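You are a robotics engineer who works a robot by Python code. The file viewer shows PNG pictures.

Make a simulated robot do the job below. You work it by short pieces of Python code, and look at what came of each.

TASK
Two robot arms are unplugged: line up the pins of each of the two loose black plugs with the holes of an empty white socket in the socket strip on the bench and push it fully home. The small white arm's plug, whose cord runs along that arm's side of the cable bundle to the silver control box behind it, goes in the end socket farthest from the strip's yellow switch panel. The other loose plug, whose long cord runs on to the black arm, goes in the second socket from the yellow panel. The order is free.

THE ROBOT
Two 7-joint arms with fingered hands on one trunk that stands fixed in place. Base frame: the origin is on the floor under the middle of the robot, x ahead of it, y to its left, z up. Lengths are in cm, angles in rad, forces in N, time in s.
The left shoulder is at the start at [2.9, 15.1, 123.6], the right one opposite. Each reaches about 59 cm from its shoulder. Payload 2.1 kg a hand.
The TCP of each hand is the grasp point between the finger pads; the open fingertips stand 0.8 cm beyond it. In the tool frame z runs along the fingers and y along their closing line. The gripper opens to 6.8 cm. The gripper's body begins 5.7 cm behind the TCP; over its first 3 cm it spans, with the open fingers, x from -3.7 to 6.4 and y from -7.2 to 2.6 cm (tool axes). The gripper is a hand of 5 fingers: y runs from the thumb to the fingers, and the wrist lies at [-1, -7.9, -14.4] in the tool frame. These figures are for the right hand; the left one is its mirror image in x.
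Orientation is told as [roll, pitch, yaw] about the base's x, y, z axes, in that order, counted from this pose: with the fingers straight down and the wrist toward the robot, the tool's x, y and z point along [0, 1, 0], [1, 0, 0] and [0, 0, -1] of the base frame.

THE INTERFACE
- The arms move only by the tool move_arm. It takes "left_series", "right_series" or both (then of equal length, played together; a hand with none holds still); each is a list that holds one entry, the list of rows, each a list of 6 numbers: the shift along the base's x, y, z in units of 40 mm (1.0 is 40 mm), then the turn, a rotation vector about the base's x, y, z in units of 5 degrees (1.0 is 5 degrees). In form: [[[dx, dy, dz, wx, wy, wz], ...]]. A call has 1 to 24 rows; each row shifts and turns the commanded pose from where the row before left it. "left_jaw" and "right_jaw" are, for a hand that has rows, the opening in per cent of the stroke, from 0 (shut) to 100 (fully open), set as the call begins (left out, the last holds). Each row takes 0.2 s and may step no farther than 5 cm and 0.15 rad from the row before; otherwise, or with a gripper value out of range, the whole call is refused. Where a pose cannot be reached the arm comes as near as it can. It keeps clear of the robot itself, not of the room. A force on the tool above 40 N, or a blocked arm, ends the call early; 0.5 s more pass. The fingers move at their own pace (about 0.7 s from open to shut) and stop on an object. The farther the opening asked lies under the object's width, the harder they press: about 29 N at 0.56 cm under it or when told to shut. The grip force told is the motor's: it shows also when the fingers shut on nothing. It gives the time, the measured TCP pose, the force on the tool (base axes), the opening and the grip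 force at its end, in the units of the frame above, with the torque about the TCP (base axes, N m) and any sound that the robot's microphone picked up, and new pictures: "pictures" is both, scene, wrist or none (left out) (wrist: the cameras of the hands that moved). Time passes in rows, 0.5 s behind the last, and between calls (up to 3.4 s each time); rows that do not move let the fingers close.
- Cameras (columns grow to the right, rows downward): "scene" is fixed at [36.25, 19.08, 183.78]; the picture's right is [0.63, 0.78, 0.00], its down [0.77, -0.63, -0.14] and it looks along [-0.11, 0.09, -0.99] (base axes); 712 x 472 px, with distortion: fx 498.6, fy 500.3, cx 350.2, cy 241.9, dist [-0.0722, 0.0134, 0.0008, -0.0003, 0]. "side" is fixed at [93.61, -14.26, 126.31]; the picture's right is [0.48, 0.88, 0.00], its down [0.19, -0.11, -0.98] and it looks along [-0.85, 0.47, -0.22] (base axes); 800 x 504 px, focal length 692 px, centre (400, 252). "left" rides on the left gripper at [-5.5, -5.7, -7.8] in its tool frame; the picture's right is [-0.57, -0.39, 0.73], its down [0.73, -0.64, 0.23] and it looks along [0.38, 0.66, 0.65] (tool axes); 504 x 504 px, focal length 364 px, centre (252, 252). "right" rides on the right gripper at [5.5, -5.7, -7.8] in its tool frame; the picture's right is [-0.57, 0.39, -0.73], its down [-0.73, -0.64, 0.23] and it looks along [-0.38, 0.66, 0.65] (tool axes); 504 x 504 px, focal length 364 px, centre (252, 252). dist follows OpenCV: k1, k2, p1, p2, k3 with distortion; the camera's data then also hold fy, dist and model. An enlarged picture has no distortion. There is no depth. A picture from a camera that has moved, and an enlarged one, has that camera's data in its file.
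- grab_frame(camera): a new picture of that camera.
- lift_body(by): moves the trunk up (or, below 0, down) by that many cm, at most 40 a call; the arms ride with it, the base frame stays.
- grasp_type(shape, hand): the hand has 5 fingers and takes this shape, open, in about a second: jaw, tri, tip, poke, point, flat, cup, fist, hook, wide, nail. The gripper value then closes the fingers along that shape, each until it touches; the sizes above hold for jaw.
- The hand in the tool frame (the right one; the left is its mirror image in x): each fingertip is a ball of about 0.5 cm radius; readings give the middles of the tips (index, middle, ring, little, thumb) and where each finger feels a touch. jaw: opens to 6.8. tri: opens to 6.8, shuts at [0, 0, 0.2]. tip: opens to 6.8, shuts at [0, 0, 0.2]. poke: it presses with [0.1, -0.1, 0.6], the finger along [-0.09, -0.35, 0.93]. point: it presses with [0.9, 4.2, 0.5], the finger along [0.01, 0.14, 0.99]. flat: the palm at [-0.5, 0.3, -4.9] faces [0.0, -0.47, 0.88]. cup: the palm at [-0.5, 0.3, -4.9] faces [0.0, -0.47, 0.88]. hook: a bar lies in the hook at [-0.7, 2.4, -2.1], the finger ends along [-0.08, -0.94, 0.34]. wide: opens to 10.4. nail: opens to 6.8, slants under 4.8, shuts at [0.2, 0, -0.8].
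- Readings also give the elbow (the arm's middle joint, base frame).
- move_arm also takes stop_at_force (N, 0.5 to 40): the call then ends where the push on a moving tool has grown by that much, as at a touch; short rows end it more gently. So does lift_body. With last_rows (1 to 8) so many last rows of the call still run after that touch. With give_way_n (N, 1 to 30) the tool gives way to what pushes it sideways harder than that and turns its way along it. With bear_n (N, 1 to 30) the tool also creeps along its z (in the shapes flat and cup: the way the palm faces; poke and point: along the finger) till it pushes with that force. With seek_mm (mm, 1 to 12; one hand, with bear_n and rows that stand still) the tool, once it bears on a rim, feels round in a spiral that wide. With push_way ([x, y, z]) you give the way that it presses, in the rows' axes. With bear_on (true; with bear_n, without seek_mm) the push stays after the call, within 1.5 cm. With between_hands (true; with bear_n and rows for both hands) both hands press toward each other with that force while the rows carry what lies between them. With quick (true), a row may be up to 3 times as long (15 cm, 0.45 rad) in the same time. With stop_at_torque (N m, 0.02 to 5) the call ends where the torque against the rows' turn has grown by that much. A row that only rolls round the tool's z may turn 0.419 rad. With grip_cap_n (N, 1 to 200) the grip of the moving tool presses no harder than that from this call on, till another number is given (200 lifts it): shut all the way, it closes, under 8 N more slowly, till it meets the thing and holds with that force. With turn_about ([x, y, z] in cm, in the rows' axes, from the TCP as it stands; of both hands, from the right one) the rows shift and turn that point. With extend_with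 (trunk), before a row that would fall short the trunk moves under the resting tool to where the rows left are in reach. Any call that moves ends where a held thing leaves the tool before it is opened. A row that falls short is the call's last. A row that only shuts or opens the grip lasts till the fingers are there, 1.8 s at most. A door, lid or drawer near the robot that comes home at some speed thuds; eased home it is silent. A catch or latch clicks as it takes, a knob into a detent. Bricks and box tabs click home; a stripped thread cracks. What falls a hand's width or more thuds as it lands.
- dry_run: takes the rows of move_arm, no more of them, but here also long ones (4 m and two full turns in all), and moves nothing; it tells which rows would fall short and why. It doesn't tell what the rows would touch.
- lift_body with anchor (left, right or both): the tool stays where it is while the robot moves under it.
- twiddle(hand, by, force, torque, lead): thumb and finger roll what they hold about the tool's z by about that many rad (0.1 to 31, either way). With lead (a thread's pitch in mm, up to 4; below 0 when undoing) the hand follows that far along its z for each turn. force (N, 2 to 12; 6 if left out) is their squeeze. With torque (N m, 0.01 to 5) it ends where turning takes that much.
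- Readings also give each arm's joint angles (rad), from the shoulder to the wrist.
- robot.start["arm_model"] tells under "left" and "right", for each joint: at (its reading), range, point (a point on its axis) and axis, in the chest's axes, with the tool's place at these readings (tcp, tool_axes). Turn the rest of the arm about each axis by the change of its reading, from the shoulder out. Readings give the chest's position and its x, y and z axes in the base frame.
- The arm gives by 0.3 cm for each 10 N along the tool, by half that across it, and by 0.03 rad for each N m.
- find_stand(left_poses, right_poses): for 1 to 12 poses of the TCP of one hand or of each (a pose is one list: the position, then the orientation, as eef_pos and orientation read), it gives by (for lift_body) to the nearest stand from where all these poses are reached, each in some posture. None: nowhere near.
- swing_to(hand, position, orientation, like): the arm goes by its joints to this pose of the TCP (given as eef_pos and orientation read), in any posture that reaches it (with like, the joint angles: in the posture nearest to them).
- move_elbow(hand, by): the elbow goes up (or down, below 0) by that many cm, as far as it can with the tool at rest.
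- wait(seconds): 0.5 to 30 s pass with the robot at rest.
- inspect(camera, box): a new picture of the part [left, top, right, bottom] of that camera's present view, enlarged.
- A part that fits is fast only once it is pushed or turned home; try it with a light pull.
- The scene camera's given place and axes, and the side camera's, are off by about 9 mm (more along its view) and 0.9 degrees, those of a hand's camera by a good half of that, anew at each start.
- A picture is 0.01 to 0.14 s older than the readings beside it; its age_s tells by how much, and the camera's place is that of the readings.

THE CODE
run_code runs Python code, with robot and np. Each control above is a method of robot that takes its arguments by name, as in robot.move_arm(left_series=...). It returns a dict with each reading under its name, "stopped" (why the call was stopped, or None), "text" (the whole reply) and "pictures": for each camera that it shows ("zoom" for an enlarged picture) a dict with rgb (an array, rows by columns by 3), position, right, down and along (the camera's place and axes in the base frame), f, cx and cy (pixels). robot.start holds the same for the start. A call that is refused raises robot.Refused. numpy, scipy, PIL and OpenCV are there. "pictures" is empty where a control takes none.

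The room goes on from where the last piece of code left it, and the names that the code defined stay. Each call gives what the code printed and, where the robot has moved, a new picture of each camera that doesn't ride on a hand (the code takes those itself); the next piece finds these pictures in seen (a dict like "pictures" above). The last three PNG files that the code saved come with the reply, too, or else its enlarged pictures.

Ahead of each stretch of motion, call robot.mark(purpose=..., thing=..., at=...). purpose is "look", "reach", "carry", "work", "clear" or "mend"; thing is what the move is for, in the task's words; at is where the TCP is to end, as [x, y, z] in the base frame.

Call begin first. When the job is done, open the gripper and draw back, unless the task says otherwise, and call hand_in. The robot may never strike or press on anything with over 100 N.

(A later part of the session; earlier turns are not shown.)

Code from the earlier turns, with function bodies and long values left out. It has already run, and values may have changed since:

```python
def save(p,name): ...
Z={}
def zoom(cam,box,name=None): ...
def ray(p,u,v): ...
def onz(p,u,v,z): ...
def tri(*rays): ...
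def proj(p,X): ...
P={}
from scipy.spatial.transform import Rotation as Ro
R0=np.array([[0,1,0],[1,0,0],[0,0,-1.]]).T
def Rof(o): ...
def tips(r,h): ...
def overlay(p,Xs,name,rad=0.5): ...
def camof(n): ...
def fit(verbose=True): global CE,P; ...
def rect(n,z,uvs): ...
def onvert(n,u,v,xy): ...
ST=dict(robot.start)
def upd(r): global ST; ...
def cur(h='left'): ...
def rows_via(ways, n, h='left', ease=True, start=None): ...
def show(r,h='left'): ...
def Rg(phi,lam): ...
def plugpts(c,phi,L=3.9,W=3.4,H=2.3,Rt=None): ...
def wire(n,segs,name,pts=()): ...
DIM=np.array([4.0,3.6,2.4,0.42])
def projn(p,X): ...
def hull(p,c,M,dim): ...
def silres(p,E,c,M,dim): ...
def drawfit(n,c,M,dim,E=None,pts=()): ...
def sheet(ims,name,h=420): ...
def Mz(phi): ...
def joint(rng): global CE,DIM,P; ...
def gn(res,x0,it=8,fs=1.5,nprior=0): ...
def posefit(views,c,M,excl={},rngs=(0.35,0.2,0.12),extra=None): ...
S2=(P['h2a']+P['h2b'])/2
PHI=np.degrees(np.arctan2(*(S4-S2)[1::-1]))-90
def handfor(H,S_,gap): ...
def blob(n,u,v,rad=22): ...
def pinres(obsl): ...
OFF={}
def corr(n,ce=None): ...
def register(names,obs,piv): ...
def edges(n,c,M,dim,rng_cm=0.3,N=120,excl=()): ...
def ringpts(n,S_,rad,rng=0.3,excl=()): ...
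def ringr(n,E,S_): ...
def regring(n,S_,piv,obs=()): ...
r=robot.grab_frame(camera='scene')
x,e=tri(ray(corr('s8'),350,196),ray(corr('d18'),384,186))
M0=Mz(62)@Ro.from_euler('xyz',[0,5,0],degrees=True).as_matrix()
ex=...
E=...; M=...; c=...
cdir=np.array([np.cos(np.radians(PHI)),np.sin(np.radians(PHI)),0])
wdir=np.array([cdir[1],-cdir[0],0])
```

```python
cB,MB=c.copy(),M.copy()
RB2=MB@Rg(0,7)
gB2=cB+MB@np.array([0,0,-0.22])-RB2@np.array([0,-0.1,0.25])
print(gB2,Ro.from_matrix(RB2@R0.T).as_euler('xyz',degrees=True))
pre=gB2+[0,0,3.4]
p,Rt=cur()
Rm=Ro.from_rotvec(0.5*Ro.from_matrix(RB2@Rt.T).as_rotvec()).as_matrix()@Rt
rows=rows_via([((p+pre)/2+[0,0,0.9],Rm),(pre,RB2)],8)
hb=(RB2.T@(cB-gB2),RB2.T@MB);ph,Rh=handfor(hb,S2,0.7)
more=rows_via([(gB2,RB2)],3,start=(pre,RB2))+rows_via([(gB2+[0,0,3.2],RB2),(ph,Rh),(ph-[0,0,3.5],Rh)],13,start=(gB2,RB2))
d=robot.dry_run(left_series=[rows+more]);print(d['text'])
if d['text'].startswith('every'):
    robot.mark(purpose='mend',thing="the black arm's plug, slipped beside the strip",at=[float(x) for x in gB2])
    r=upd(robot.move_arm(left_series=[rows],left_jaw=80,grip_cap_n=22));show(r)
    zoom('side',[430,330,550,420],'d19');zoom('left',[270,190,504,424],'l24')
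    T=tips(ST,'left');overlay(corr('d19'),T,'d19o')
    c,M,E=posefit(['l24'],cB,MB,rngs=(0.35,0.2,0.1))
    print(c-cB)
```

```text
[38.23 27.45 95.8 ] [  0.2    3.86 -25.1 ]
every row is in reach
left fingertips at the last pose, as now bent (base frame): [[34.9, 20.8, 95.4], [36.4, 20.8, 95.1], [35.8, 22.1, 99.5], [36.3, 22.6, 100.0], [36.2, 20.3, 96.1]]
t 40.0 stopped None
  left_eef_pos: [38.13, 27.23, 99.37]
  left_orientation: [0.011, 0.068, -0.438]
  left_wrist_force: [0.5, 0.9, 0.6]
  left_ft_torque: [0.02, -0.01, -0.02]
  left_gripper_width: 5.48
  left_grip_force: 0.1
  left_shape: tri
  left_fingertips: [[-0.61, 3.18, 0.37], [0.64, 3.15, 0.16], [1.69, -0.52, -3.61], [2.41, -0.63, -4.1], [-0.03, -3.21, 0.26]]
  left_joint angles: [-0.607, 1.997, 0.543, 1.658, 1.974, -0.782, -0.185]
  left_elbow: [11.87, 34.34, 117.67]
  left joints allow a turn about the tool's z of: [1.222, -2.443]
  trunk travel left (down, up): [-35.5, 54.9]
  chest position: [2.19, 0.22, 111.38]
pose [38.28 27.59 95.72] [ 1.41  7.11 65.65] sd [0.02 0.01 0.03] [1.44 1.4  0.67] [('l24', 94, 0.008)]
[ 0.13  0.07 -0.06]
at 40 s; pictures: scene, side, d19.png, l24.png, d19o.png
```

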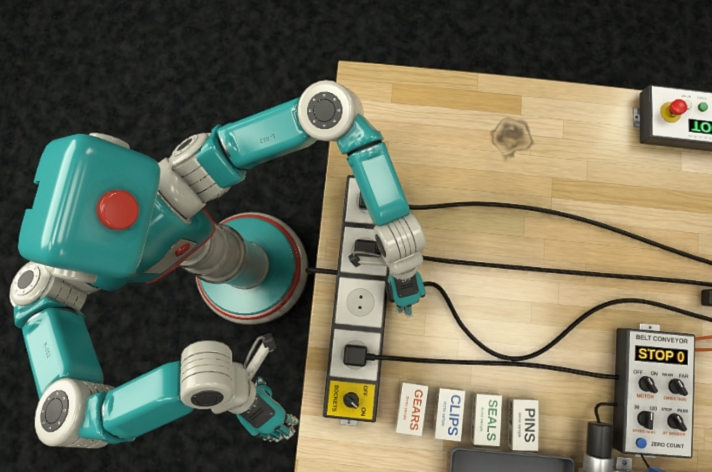

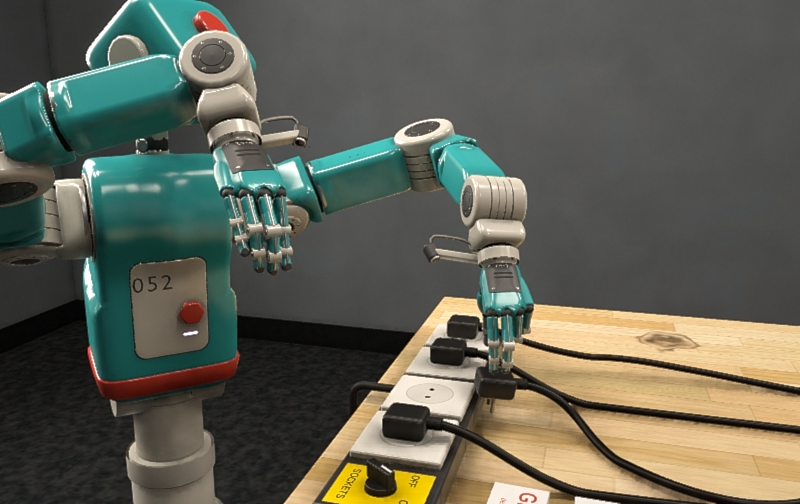

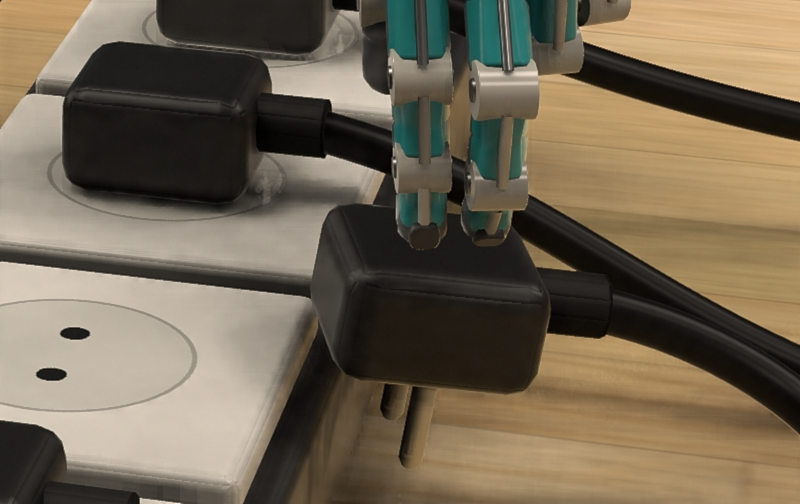

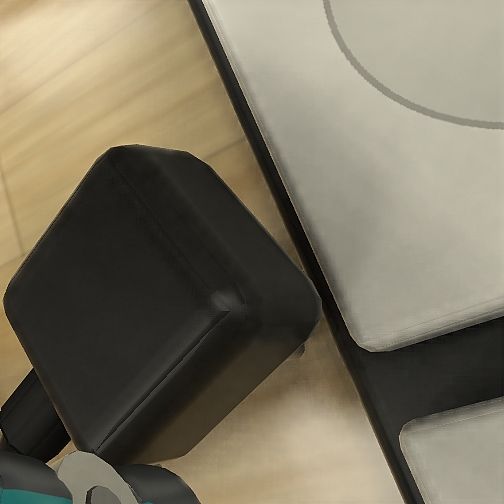

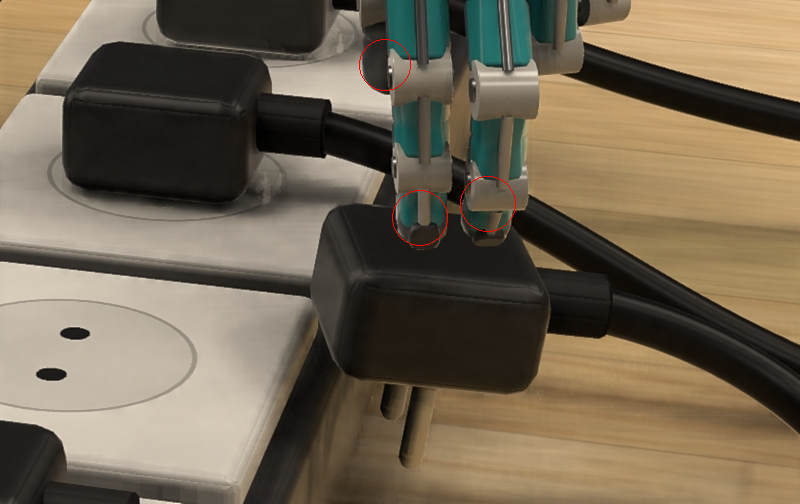

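```python
g=gB2+[0.05,0.04,0.0]
r=upd(robot.move_arm(left_series=[rows_via([(g,RB2)],4)]));show(r)
if r['stopped'] is None and np.linalg.norm(cur()[0]-g)<0.35:
    r=upd(robot.move_arm(left_series=[[[0]*6]*2],left_jaw=0,grip_cap_n=22));show(r)
    zoom('side',[435,335,555,425],'d20');zoom('left',[190,190,420,420],'l25')
    p,Rt=cur()
    ex={'l25':[(0,0,110,215),(0,385,345,504)],'d20':[(330,0,470,200),(500,200,600,300),(335,345,410,440)]}
    c,M,E=posefit(['l25','d20'],cB,MB,ex,rngs=(0.4,0.3,0.2,0.1))
    sheet([drawfit(n,c,M,DIM,E[n]) for n in E],'sheet',500)
    print(Rt.T@(c-p));print((tips(ST,'left')-c)@M)
```

```text
t 41.2 stopped None
  left_eef_pos: [38.28, 27.61, 95.67]
  left_orientation: [0.001, 0.07, -0.439]
  left_wrist_force: [-0.1, 0.3, -0.2]
  left_ft_torque: [-0.02, 0.01, -0.01]
  left_gripper_width: 5.48
  left_grip_force: 0.0
  left_shape: tri
  left_fingertips: [[-0.61, 3.18, 0.37], [0.64, 3.15, 0.16], [1.69, -0.52, -3.61], [2.41, -0.63, -4.1], [-0.03, -3.21, 0.26]]
  left_joint angles: [-0.738, 1.997, 0.539, 1.632, 1.983, -0.667, -0.232]
  left_elbow: [12.8, 34.55, 116.73]
  left joints allow a turn about the tool's z of: [1.047, -0.175]
  trunk travel left (down, up): [-35.5, 54.9]
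  chest position: [2.2, 0.22, 111.38]
t 42.9 stopped None
  left_eef_pos: [38.3, 27.6, 95.69]
  left_orientation: [0.001, 0.07, -0.439]
  left_wrist_force: [0.0, 0.5, 0.4]
  left_mean force: [0.16, -0.15, -0.13]
  left_ft_torque: [-0.02, 0.03, 0.0]
  left_gripper_width: 3.21
  left_grip_force: 21.5
  left_shape: tri
  left_fingertips: [[-0.63, 1.81, 0.37], [0.57, 2.06, 0.18], [1.69, -0.52, -3.61], [2.41, -0.63, -4.1], [-0.05, -2.44, 0.17]]
  left_touch: [[-0.57, 1.54, 0.33], [0.64, 1.57, 0.34], -, -, [0.01, -2.1, 0.2]]
  left_joint angles: [-0.738, 1.997, 0.539, 1.632, 1.983, -0.668, -0.232]
  left_elbow: [12.8, 34.55, 116.73]
  left joints allow a turn about the tool's z of: [1.047, -0.175]
  trunk travel left (down, up): [-35.5, 54.9]
  chest position: [2.21, 0.21, 111.38]
pose [38.06 27.65 95.83] [ 4.84  6.8  67.91] sd [0.01 0.01 0.01] [0.88 0.84 0.58] [('l25', 63, 0.03), ('d20', 42, 0.028)]
[-0.05 -0.25 -0.12]
[[-0.6  -2.04 -0.54]
 [ 0.55 -2.34 -0.21]
 [ 1.31  0.24  3.67]
 [ 1.97  0.33  4.25]
 [ 0.14  2.18 -0.31]]
at 43 s; pictures: scene, side, d20.png, l25.png, sheet.png
```

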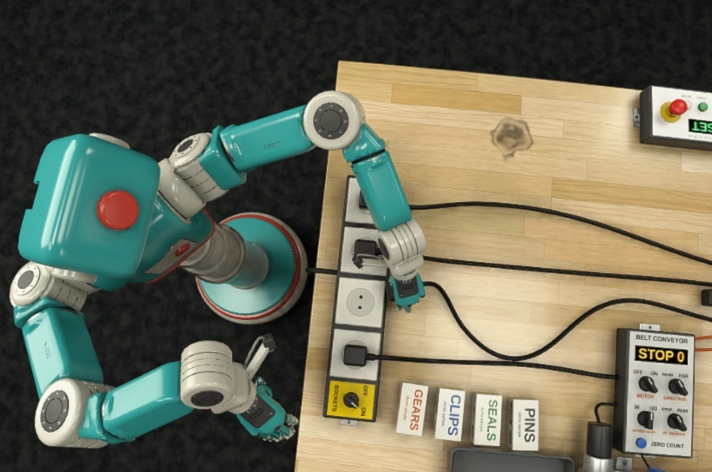

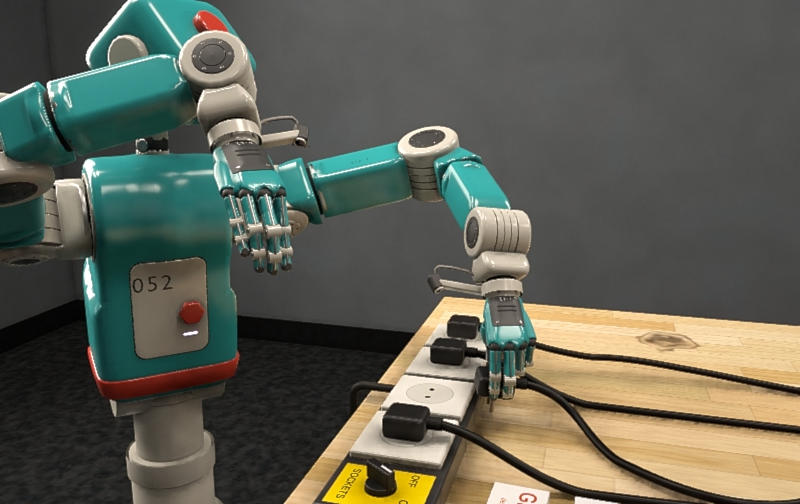

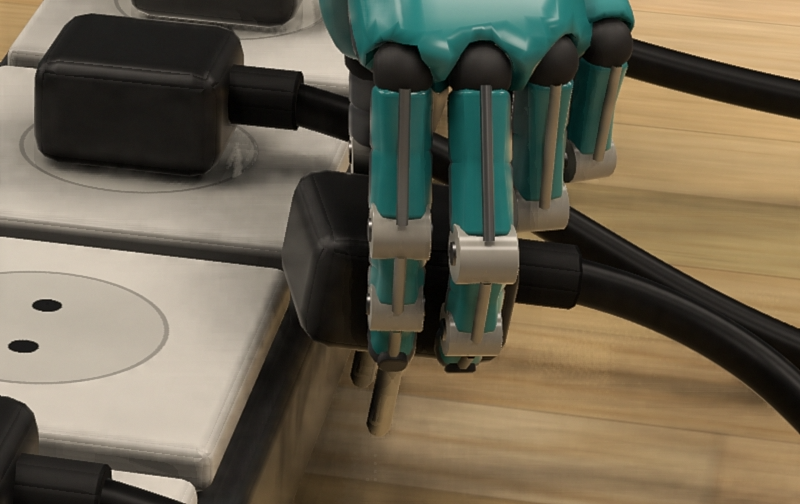

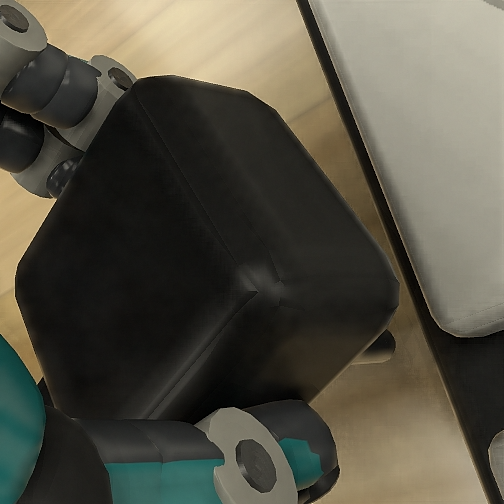

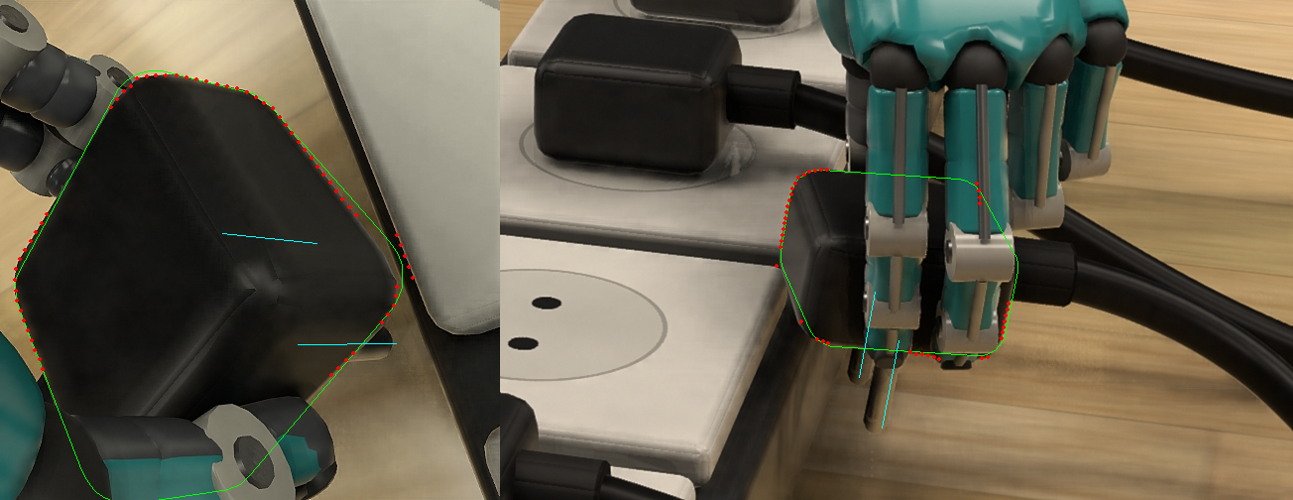

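```python
p,Rt=cur()
Mavg=Ro.from_matrix([M,MB]).mean().as_matrix()
HB=(Rt.T@(c-p),Rt.T@Mavg)
ph,Rh=handfor(HB,S2,0.7);print(ph,Ro.from_matrix(Rh@R0.T).as_euler('xyz',degrees=True))
def mid(Ra,Rb,f):return Ro.from_rotvec(f*Ro.from_matrix(Rb@Ra.T).as_rotvec()).as_matrix()@Ra
ways=[(p+[0,0,2.7],mid(Rt,Rh,0.1)),(np.r_[(p*.62+ph*.38)[:2],ph[2]+0.7],mid(Rt,Rh,0.5)),(ph,Rh)]
rows=rows_via(ways,14)
d=robot.dry_run(left_series=[rows]);print(d['text'])
if d['text'].startswith('every'):
    robot.mark(purpose='carry',thing="the black arm's plug",at=[float(x) for x in ph])
    r=upd(robot.move_arm(left_series=[rows]));show(r)
    zoom('side',[375,325,495,415],'d21');zoom('left',[190,170,470,450],'l26')
```

```text
[35.62 20.94 98.61] [  6.97  -0.17 -46.42]
every row is in reach
left fingertips at the last pose, as now bent (base frame): [[36.5, 19.3, 98.3], [37.4, 20.0, 98.5], [36.2, 22.2, 102.5], [36.6, 22.7, 103.0], [34.1, 22.7, 98.4]]
t 46.4 stopped None
  left_eef_pos: [35.69, 20.91, 98.69]
  left_orientation: [0.118, -0.012, -0.807]
  left_wrist_force: [0.9, 1.8, -1.0]
  left_ft_torque: [0.06, 0.0, 0.18]
  left_gripper_width: 2.14
  left_grip_force: 22.2
  left_shape: tri
  left_fingertips: [[-0.37, 1.78, 0.32], [0.67, 1.86, 0.3], [1.62, -0.31, -4.33], [2.41, -0.48, -4.67], [0.4, -2.19, 0.19]]
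  left_touch: [[-0.4, 1.56, 0.28], [0.6, 1.6, 0.35], -, -, [0.47, -2.03, 0.23]]
  left_joint angles: [-0.583, 1.941, 0.565, 1.965, 1.857, -0.674, -0.298]
  left_elbow: [11.21, 34.74, 117.31]
  left joints allow a turn about the tool's z of: [2.094, -0.175]
  trunk travel left (down, up): [-35.5, 54.9]
  chest position: [2.3, 0.2, 111.37]
at 47 s; pictures: scene, side, d21.png, l26.png
```

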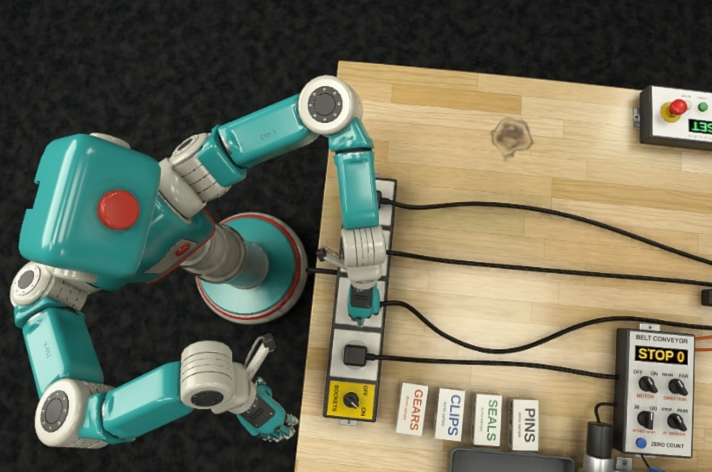

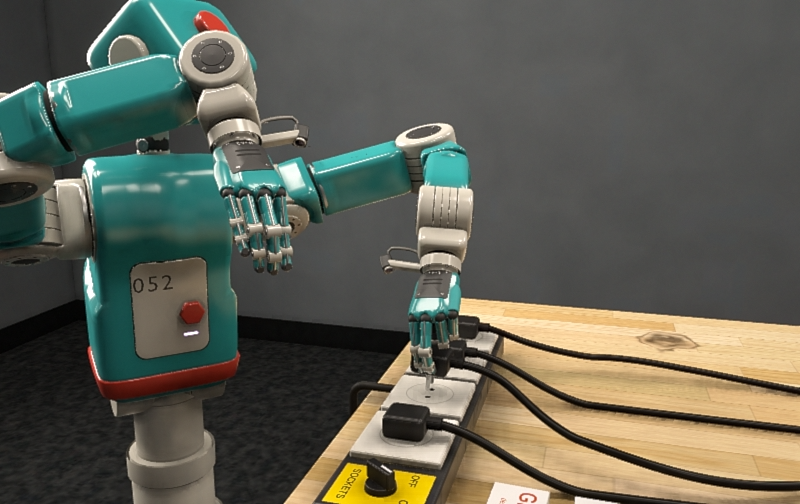

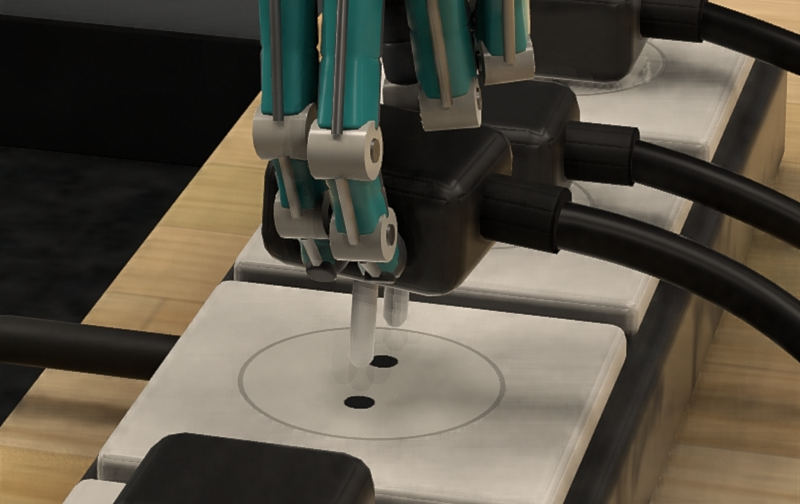

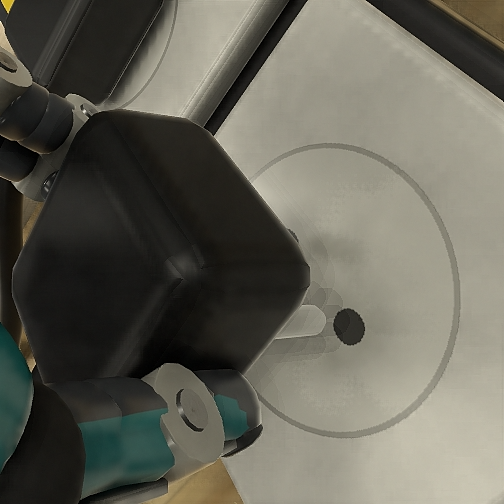

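```python
zoom('side',[375,325,495,415],'d22');zoom('left',[190,170,470,450],'l27')
print(np.abs(np.asarray(Z['d22']['rgb'],float)-Z['d21']['rgb']).mean(),np.abs(np.asarray(Z['l27']['rgb'],float)-Z['l26']['rgb']).mean())
p,Rt=cur()
regring('l27',S2,p,[('h2a',blob('l27',349,327,26))])
ex={'l27':[(283,220,310,250),(270,298,335,345),(0,0,90,205),(0,360,262,504),(195,100,235,140)],'d22':[(255,0,490,140),(300,262,412,375),(475,170,570,260),(480,70,600,170)]}
pr=pinres([('d22',-1,362,355),('d22',1,395,316),('l27',1,311,320)])
c,M,E=posefit(['l27','d22'],p+Rt@HB[0],Rt@HB[1],ex,rngs=(0.4,0.3,0.2,0.1),extra=pr)
print('tips',[c+M@[0,s*.95,-DIM[2]/2-1.9] for s in(1,-1)],P['h2a'],P['h2b'])
print('in tool',Rt.T@(c-p));print((tips(ST,'left')-c)@M)
sheet([drawfit(n,c,M,DIM,E[n],[P['h2a'],P['h2b']]) for n in E],'sheet',600)
```

```text
5.447819113756614 8.675422020660116
reg 46 [-0.1   0.03 -0.02] [ 0.02  0.01 -0.  ] 0.003091764327386226
pose [35.6  21.05 98.59] [ 4.21  3.42 52.13] sd [0.02 0.01 0.01] [0.51 0.64 0.61] [('l27', 53, 0.019), ('d22', 38, 0.023)]
tips [array([34.56, 21.63, 95.59]), array([36.06, 20.46, 95.45])] [34.73 21.75 94.94] [36.07 20.4  94.94]
in tool [ 0.02 -0.16  0.1 ]
[[-0.63 -1.89 -0.14]
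 [ 0.37 -2.1   0.08]
 [ 0.81  0.39  4.63]
 [ 1.54  0.48  5.09]
 [ 0.68  1.94 -0.17]]
at 49 s; pictures: d22.png, l27.png, sheet.png
```

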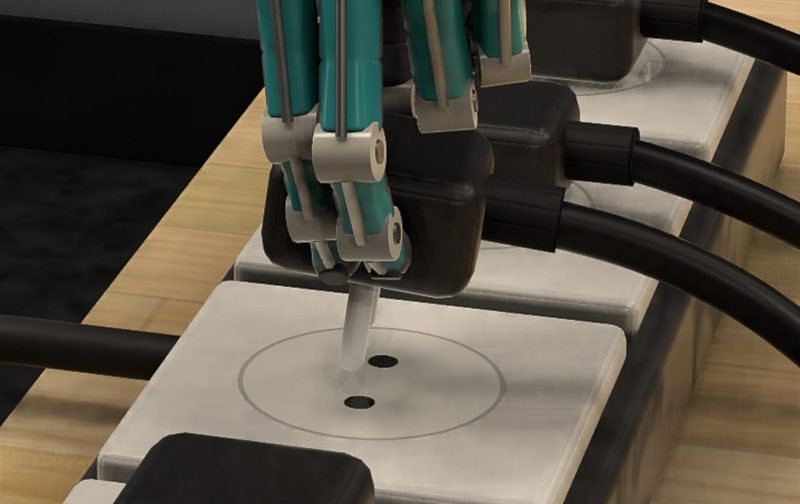

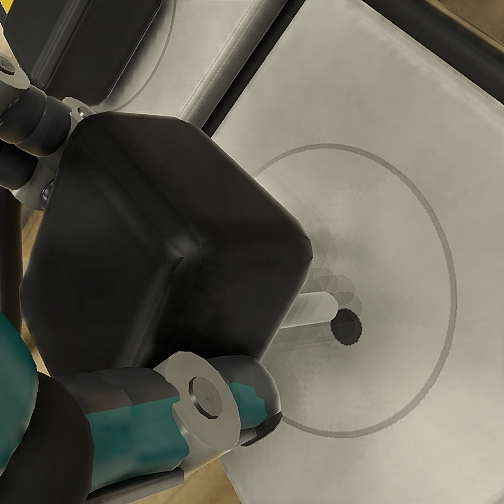

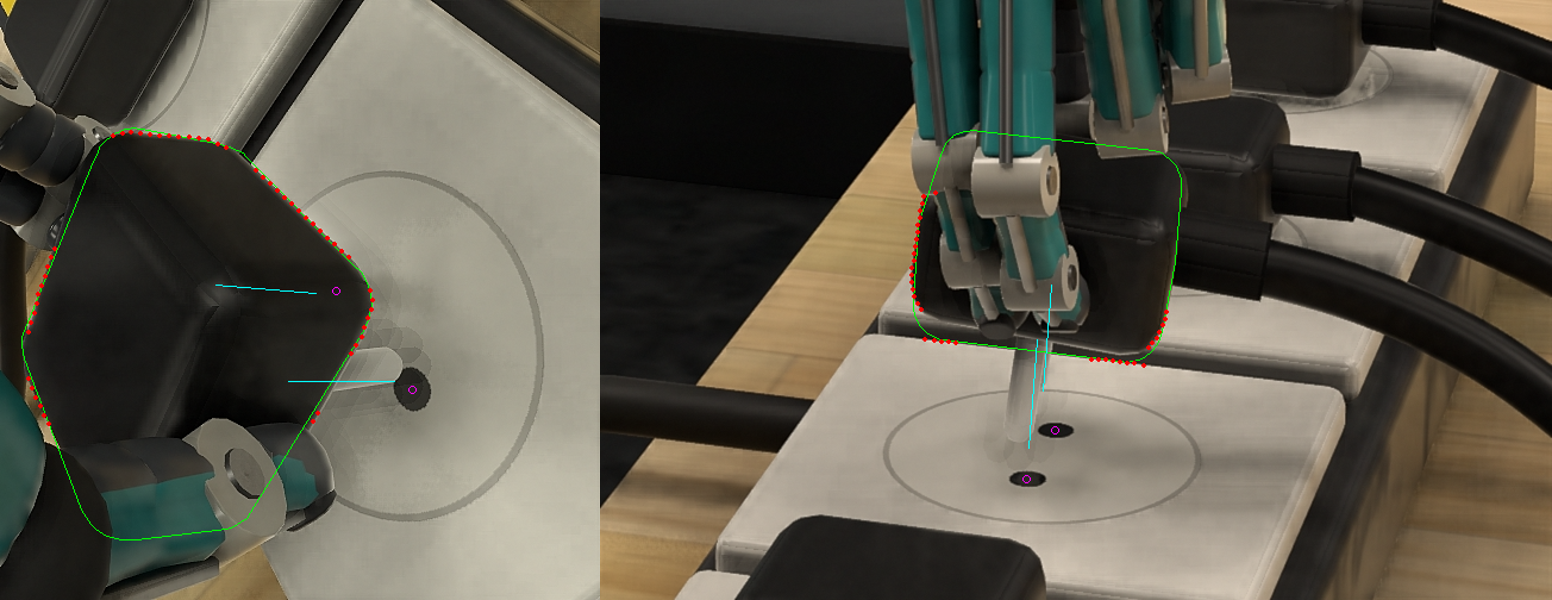

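```python
zoom('side',[375,325,495,415],'d23');zoom('left',[190,170,470,450],'l28')
print(Z['l27']['position'],Z['l28']['position'],Z['l26']['position'])
regring('l28',S2,p,[('h2a',blob('l28',346,327,26))])
ex={'l28':[(272,285,365,350),(0,0,90,205),(0,350,275,504),(195,100,235,140)],'d23':[(255,0,490,165),(300,262,412,375),(480,165,570,260),(480,70,600,170)]}
pr=pinres([('d23',-1,352,360),('l28',1,324,305)])
c,M,E=posefit(['l28','d23'],c,M,ex,rngs=(0.4,0.3,0.2,0.1),extra=pr)
print('tips',[c+M@[0,s*.95,-DIM[2]/2-1.9] for s in(1,-1)],P['h2a'],P['h2b'])
print('in tool',Rt.T@(c-p));print((tips(ST,'left')-c)@M)
sheet([drawfit(n,c,M,DIM,E[n],[P['h2a'],P['h2b']]) for n in E],'sheet',600)
```

```text
[ 27.1   20.56 105.69] [ 27.1   20.56 105.69] [ 27.14  20.56 105.7 ]
reg 46 [-0.1   0.03 -0.01] [ 0.02  0.   -0.  ] 0.002920620192438328
pose [35.6  21.06 98.59] [ 3.09  4.43 52.06] sd [0.02 0.01 0.02] [1.06 0.76 0.57] [('l28', 52, 0.016), ('d23', 41, 0.033)]
tips [array([34.58, 21.56, 95.57]), array([36.07, 20.38, 95.46])] [34.73 21.75 94.94] [36.07 20.4  94.94]
in tool [ 0.02 -0.17  0.1 ]
[[-0.62 -1.89 -0.18]
 [ 0.37 -2.11  0.05]
 [ 0.72  0.29  4.65]
 [ 1.45  0.38  5.13]
 [ 0.67  1.94 -0.12]]
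at 49 s; pictures: d23.png, l28.png, sheet.png
```

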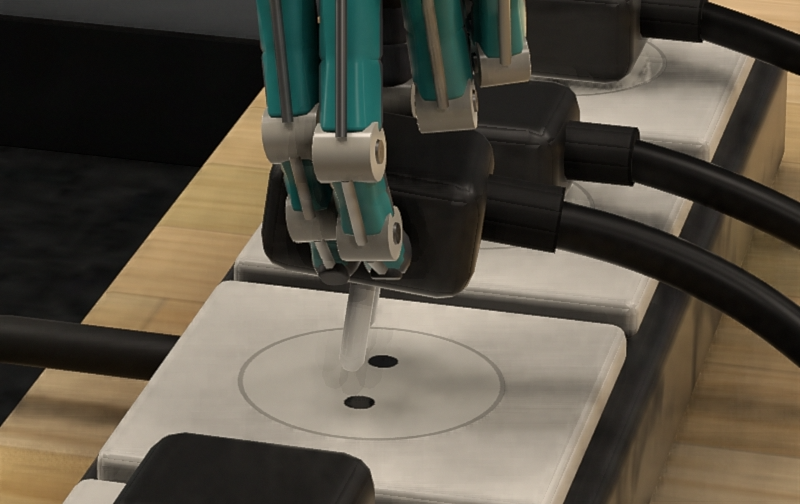

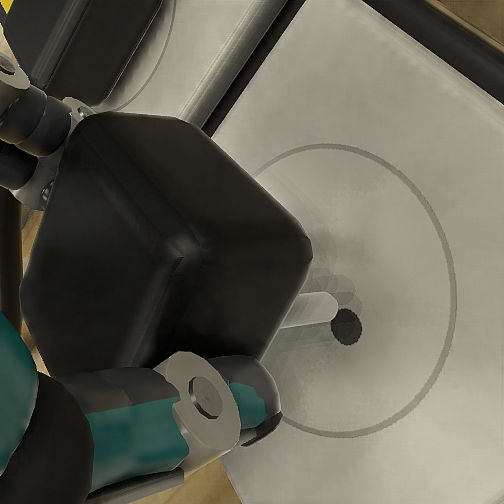

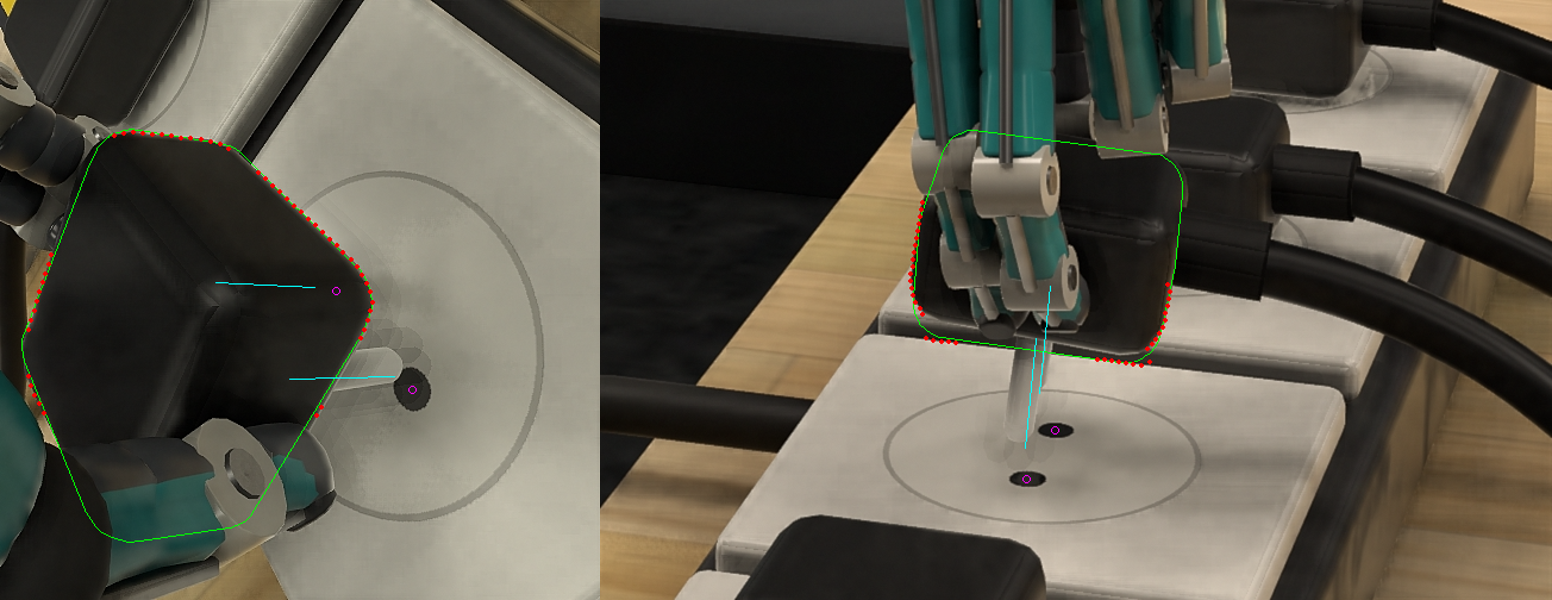

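```python
def pinfull(tipobs,axobs):
    f0=pinres(tipobs)
    def f(c,M):
        o=list(f0(c,M))
        for n,s,u,v in axobs:
            oo,d=ray(corr(n),u,v);X=c+M@[0,s*.95,0];nn=np.cross(d,M[:,2]);nn/=np.linalg.norm(nn);o.append((X-oo)@nn/0.03)
        return np.repeat(o,4)/1.5
    return f
ex={'l28':[(272,285,365,350),(0,0,90,205),(0,350,275,504),(195,100,235,140)],'d23':[(255,0,490,165),(262,255,480,375),(480,165,570,260),(480,70,600,170)]}
pr=pinfull([('d23',-1,353,360),('l28',1,324,305)],[('d23',-1,363,292),('l28',1,287,312),('d23',1,366,305)])
M0=Mz(53)@Ro.from_euler('xyz',[-2,7,0],degrees=True).as_matrix()
c,M,E=posefit(['l28','d23'],c,M0,ex,rngs=(0.4,0.3,0.2,0.1),extra=pr)
print('tips',[c+M@[0,s*.95,-DIM[2]/2-1.9] for s in(1,-1)],P['h2a'],P['h2b'])
print('in tool',Rt.T@(c-p));print((tips(ST,'left')-c)@M)
sheet([drawfit(n,c,M,DIM,E[n],[P['h2a'],P['h2b']]) for n in E],'sheet',600)
```

```text
pose [35.52 21.09 98.66] [ 0.46  6.53 52.47] sd [0.02 0.01 0.02] [0.47 0.53 0.5 ] [('l28', 51, 0.009), ('d23', 17, 0.023)]
tips [array([34.54, 21.41, 95.6 ]), array([36.04, 20.25, 95.59])] [34.73 21.75 94.94] [36.07 20.4  94.94]
in tool [ 0.   -0.25  0.03]
[[-0.6  -1.96 -0.37]
 [ 0.38 -2.19 -0.11]
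 [ 0.58 -0.01  4.61]
 [ 1.29  0.05  5.12]
 [ 0.71  1.86 -0.07]]
at 49 s; pictures: sheet.png
```

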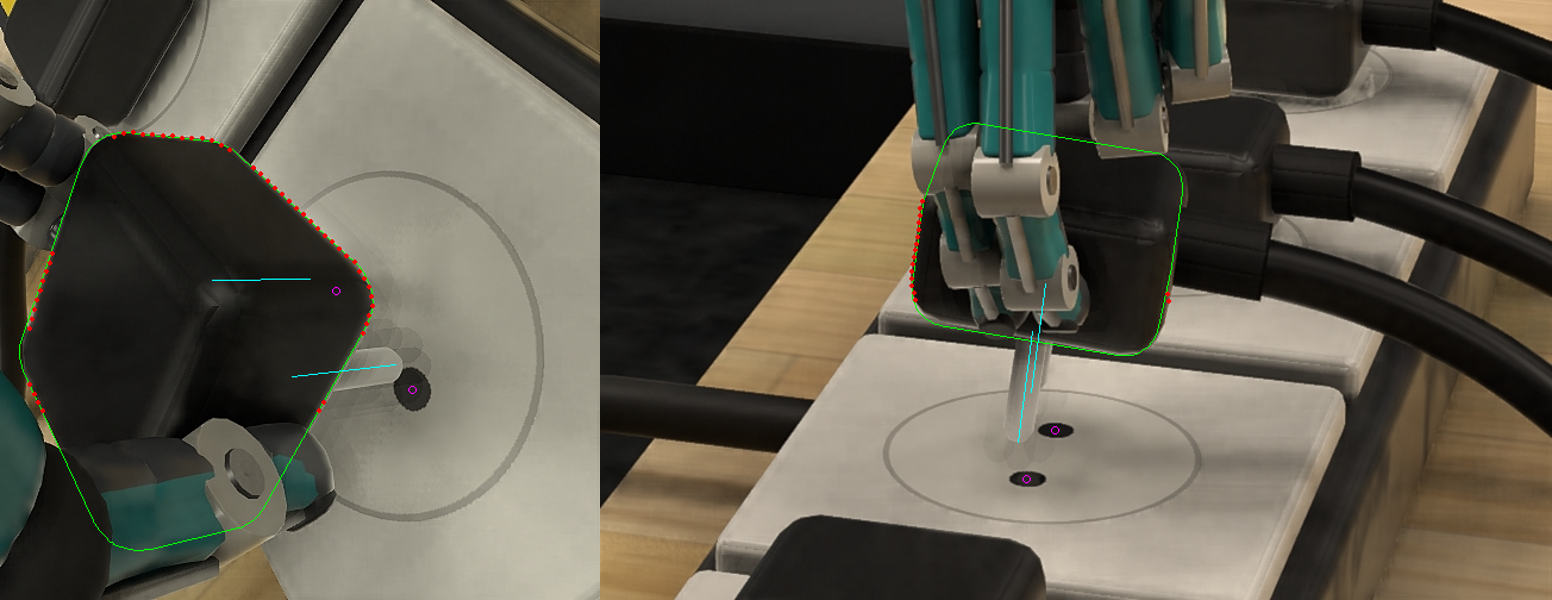

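```python
p,Rt=cur();HB=(Rt.T@(c-p),Rt.T@M)
ph,Rh=handfor(HB,S2,0.2);print(ph-p,Ro.from_matrix(Rh@R0.T).as_euler('xyz',degrees=True))
rows=rows_via([(ph,Rh)],4)
robot.mark(purpose='carry',thing="the black arm's plug",at=[float(x) for x in ph])
r=upd(robot.move_arm(left_series=[rows],stop_at_force=5));show(r)
zoom('side',[375,330,495,420],'d24');zoom('left',[190,170,470,450],'l29')
```

```text
[-0.15 -0.04 -0.44] [ 13.28  -0.15 -53.86]
t 49.8 stopped None
  left_eef_pos: [35.53, 20.95, 98.26]
  left_orientation: [0.235, -0.002, -0.944]
  left_wrist_force: [0.8, 2.2, -0.7]
  left_ft_torque: [0.02, 0.01, 0.13]
  left_gripper_width: 2.14
  left_grip_force: 21.6
  left_shape: tri
  left_fingertips: [[-0.37, 1.78, 0.32], [0.75, 1.66, 0.26], [1.62, -0.31, -4.33], [2.41, -0.48, -4.67], [0.09, -2.15, 0.23]]
  left_touch: [[-0.37, 1.61, 0.34], [0.75, 1.48, 0.16], -, -, [0.08, -1.99, 0.19]]
  left_joint angles: [-0.581, 1.92, 0.559, 2.012, 1.784, -0.653, -0.412]
  left_elbow: [11.03, 35.07, 116.98]
  left joints allow a turn about the tool's z of: [2.967, -0.175]
  trunk travel left (down, up): [-35.5, 54.9]
  chest position: [2.32, 0.18, 111.37]
at 50 s; pictures: scene, side, d24.png, l29.png
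```

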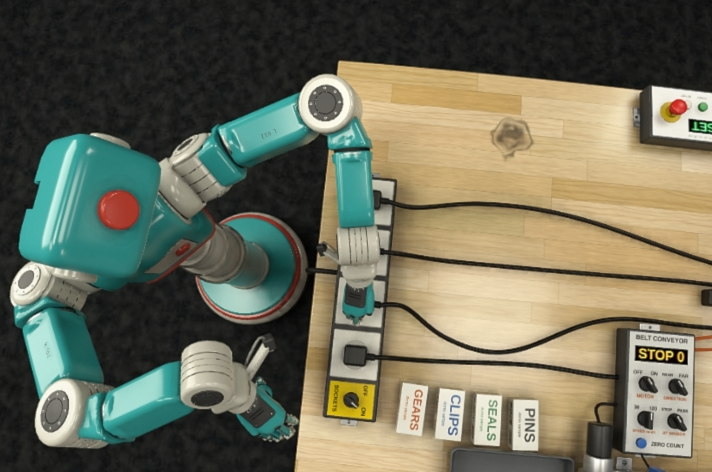

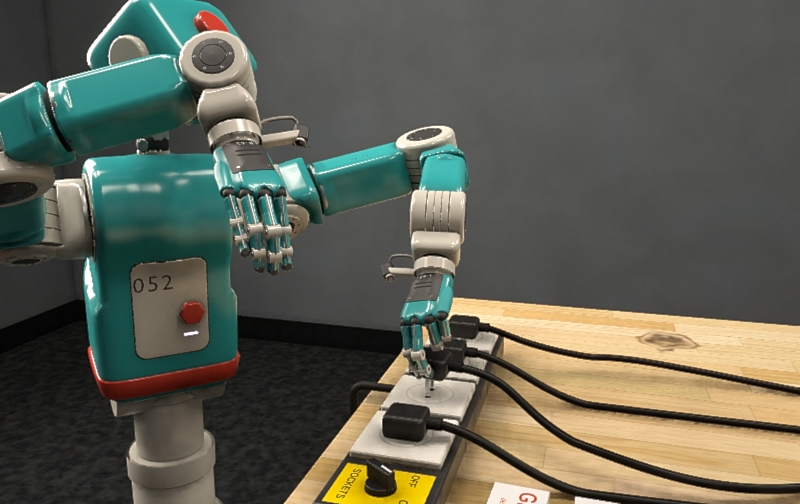

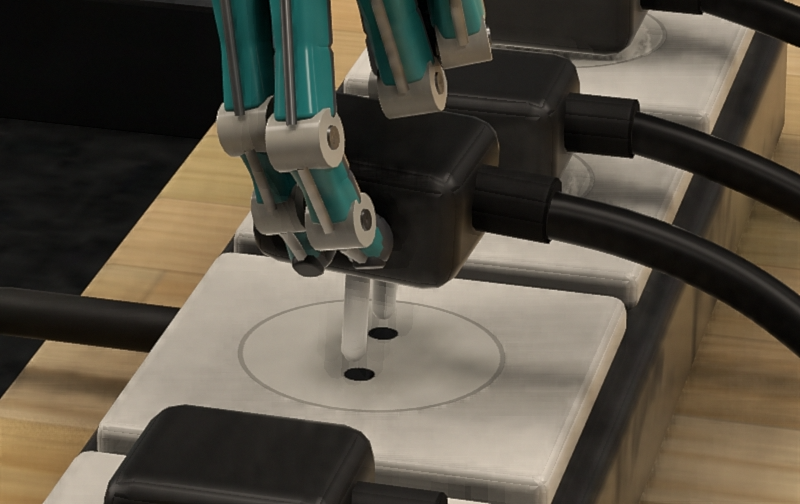

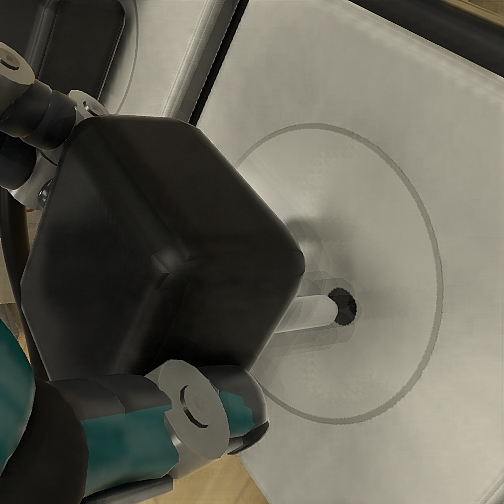

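```python
zoom('side',[375,330,495,420],'d25');zoom('left',[190,170,470,450],'l30')
p,Rt=cur();regring('l30',S2,p)
ex={'l30':[(272,280,365,350),(0,0,90,205),(0,350,275,504),(195,100,235,140)],'d25':[(255,0,490,165),(280,235,470,375),(478,150,570,260),(480,40,600,170)]}
c,M,E=posefit(['l30','d25'],p+Rt@HB[0],Rt@HB[1],ex,rngs=(0.4,0.3,0.2,0.1))
print('tips',[c+M@[0,s*.95,-DIM[2]/2-1.9] for s in(1,-1)],P['h2a'],P['h2b'])
print('in tool',Rt.T@(c-p));print((tips(ST,'left')-c)@M)
sheet([drawfit(n,c,M,DIM,E[n],[P['h2a'],P['h2b']]) for n in E],'sheet',600)
```

```text
reg 48 [-0.13 -0.07 -0.05] [-0.01  0.    0.  ] 0.001788800569745952
pose [35.35 21.12 98.4 ] [ 5.52  0.67 42.83] sd [0.04 0.02 0.04] [1.51 1.03 1.17] [('l30', 49, 0.011), ('d25', 14, 0.032)]
tips [array([34.48, 22.01, 95.42]), array([35.77, 20.62, 95.24])] [34.73 21.75 94.94] [36.07 20.4  94.94]
in tool [-0.01 -0.24 -0.15]
[[-0.48 -2.02 -0.35]
 [ 0.6  -2.   -0.02]
 [ 0.56  0.43  4.43]
 [ 1.26  0.57  4.94]
 [ 0.42  1.83 -0.52]]
at 50 s; pictures: d25.png, l30.png, sheet.png
```

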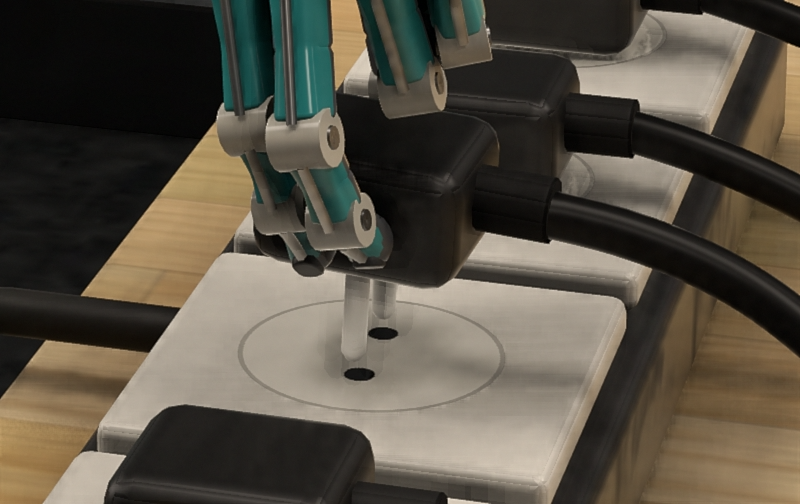

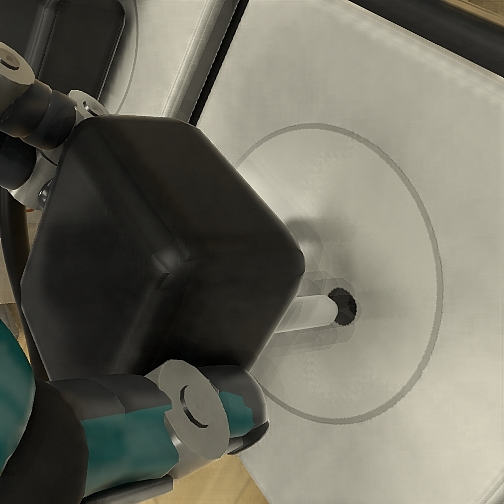

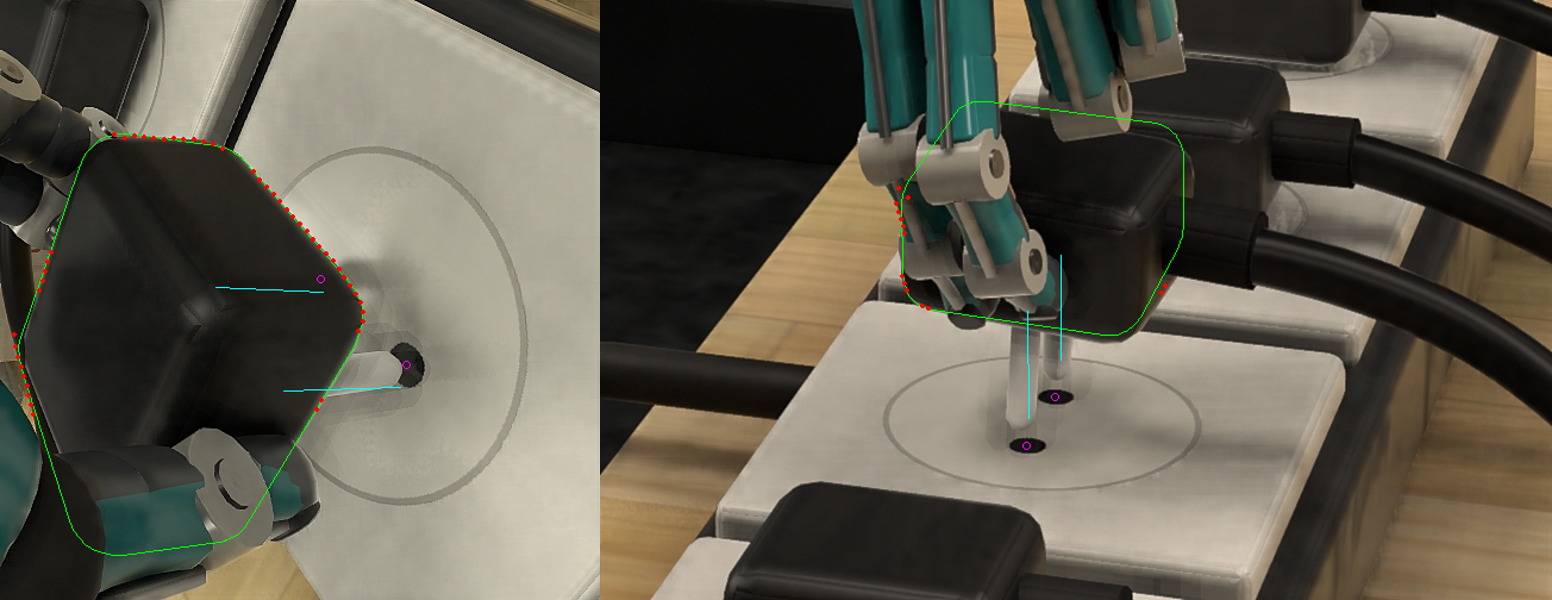

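```python
ex={'l30':[(272,280,365,350),(0,0,90,205),(0,350,275,504),(195,100,235,140)],'d25':[(200,0,490,232),(280,235,400,375),(478,150,570,260),(480,40,600,170),(455,255,480,290)]}
pr=pinfull([('d25',-1,353.5,351),('d25',1,383,311),('l30',1,323,310)],[('d25',-1,357,282),('l30',1,287,317)])
c,M,E=posefit(['l30','d25'],p+Rt@HB[0],Rt@HB[1],ex,rngs=(0.3,0.2,0.1),extra=pr)
tp=[c+M@[0,s*.95,-DIM[2]/2-1.9] for s in(1,-1)]
print('tips',tp,P['h2a'],P['h2b'])
tipc=np.mean(tp,0);err=S2-tipc
dR=Ro.from_matrix(Mz(PHI)@M.T).as_rotvec()*0.7
print(err,np.degrees(dR))
if np.linalg.norm(err[:2])<0.3 and np.linalg.norm(dR)<0.08:
    Rd=Ro.from_rotvec(dR).as_matrix()
    ph=np.r_[S2[:2],tipc[2]-0.05]+Rd@(p-tipc)
    rows=rows_via([(ph,Rd@Rt)],2,ease=False)+[[0,0,-0.045,0,0,0]]*5
    robot.mark(purpose='work',thing="the black arm's plug, into the second socket",at=[float(ph[0]),float(ph[1]),float(ph[2]-2.1)])
    r=upd(robot.move_arm(left_series=[rows],stop_at_force=6));show(r)
    zoom('side',[375,330,495,420],'d26');zoom('left',[190,170,470,450],'l31')
```

```text
pose [35.47 21.1  98.28] [ 0.98  2.25 41.33] sd [0.01 0.01 0.01] [0.36 0.35 0.56] [('l30', 51, 0.017), ('d25', 16, 0.014)]
tips [array([34.72, 21.77, 95.22]), array([35.97, 20.34, 95.18])] [34.73 21.75 94.94] [36.07 20.4  94.94]
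[ 0.05  0.02 -0.26] [ 0.58 -1.62  2.49]
t 51.9 stopped stopped in row 7 (left hand): the force on the tool changed by as much as was asked; the commanded pose now lies on the row's line, as far along as the tool got
  left_eef_pos: [35.53, 20.98, 97.68]
  left_orientation: [0.265, -0.01, -0.893]
  left_wrist_force: [3.0, 0.8, 0.5]
  left_ft_torque: [0.04, -0.01, 0.13]
  left_gripper_width: 2.16
  left_grip_force: 21.7
  left_shape: tri
  left_fingertips: [[-0.53, 1.83, 0.27], [0.63, 1.92, 0.19], [1.62, -0.31, -4.33], [2.41, -0.48, -4.67], [0.12, -2.16, 0.17]]
  left_touch: [[-0.42, 1.62, 0.16], [0.64, 1.58, 0.2], -, -, [0.23, -1.97, 0.22]]
  left_joint angles: [-0.56, 1.915, 0.51, 2.063, 1.63, -0.606, -0.258]
  left_elbow: [10.77, 35.19, 116.59]
  left joints allow a turn about the tool's z of: [2.967, 0.0]
  trunk travel left (down, up): [-35.4, 55.0]
  chest position: [2.41, 0.24, 111.5]
  stopped in row 7 (left hand): the force on the tool changed by as much as was asked; the commanded pose now lies on the row's line, as far along as the tool got
at 52 s; pictures: scene, side, d26.png, l31.png
```

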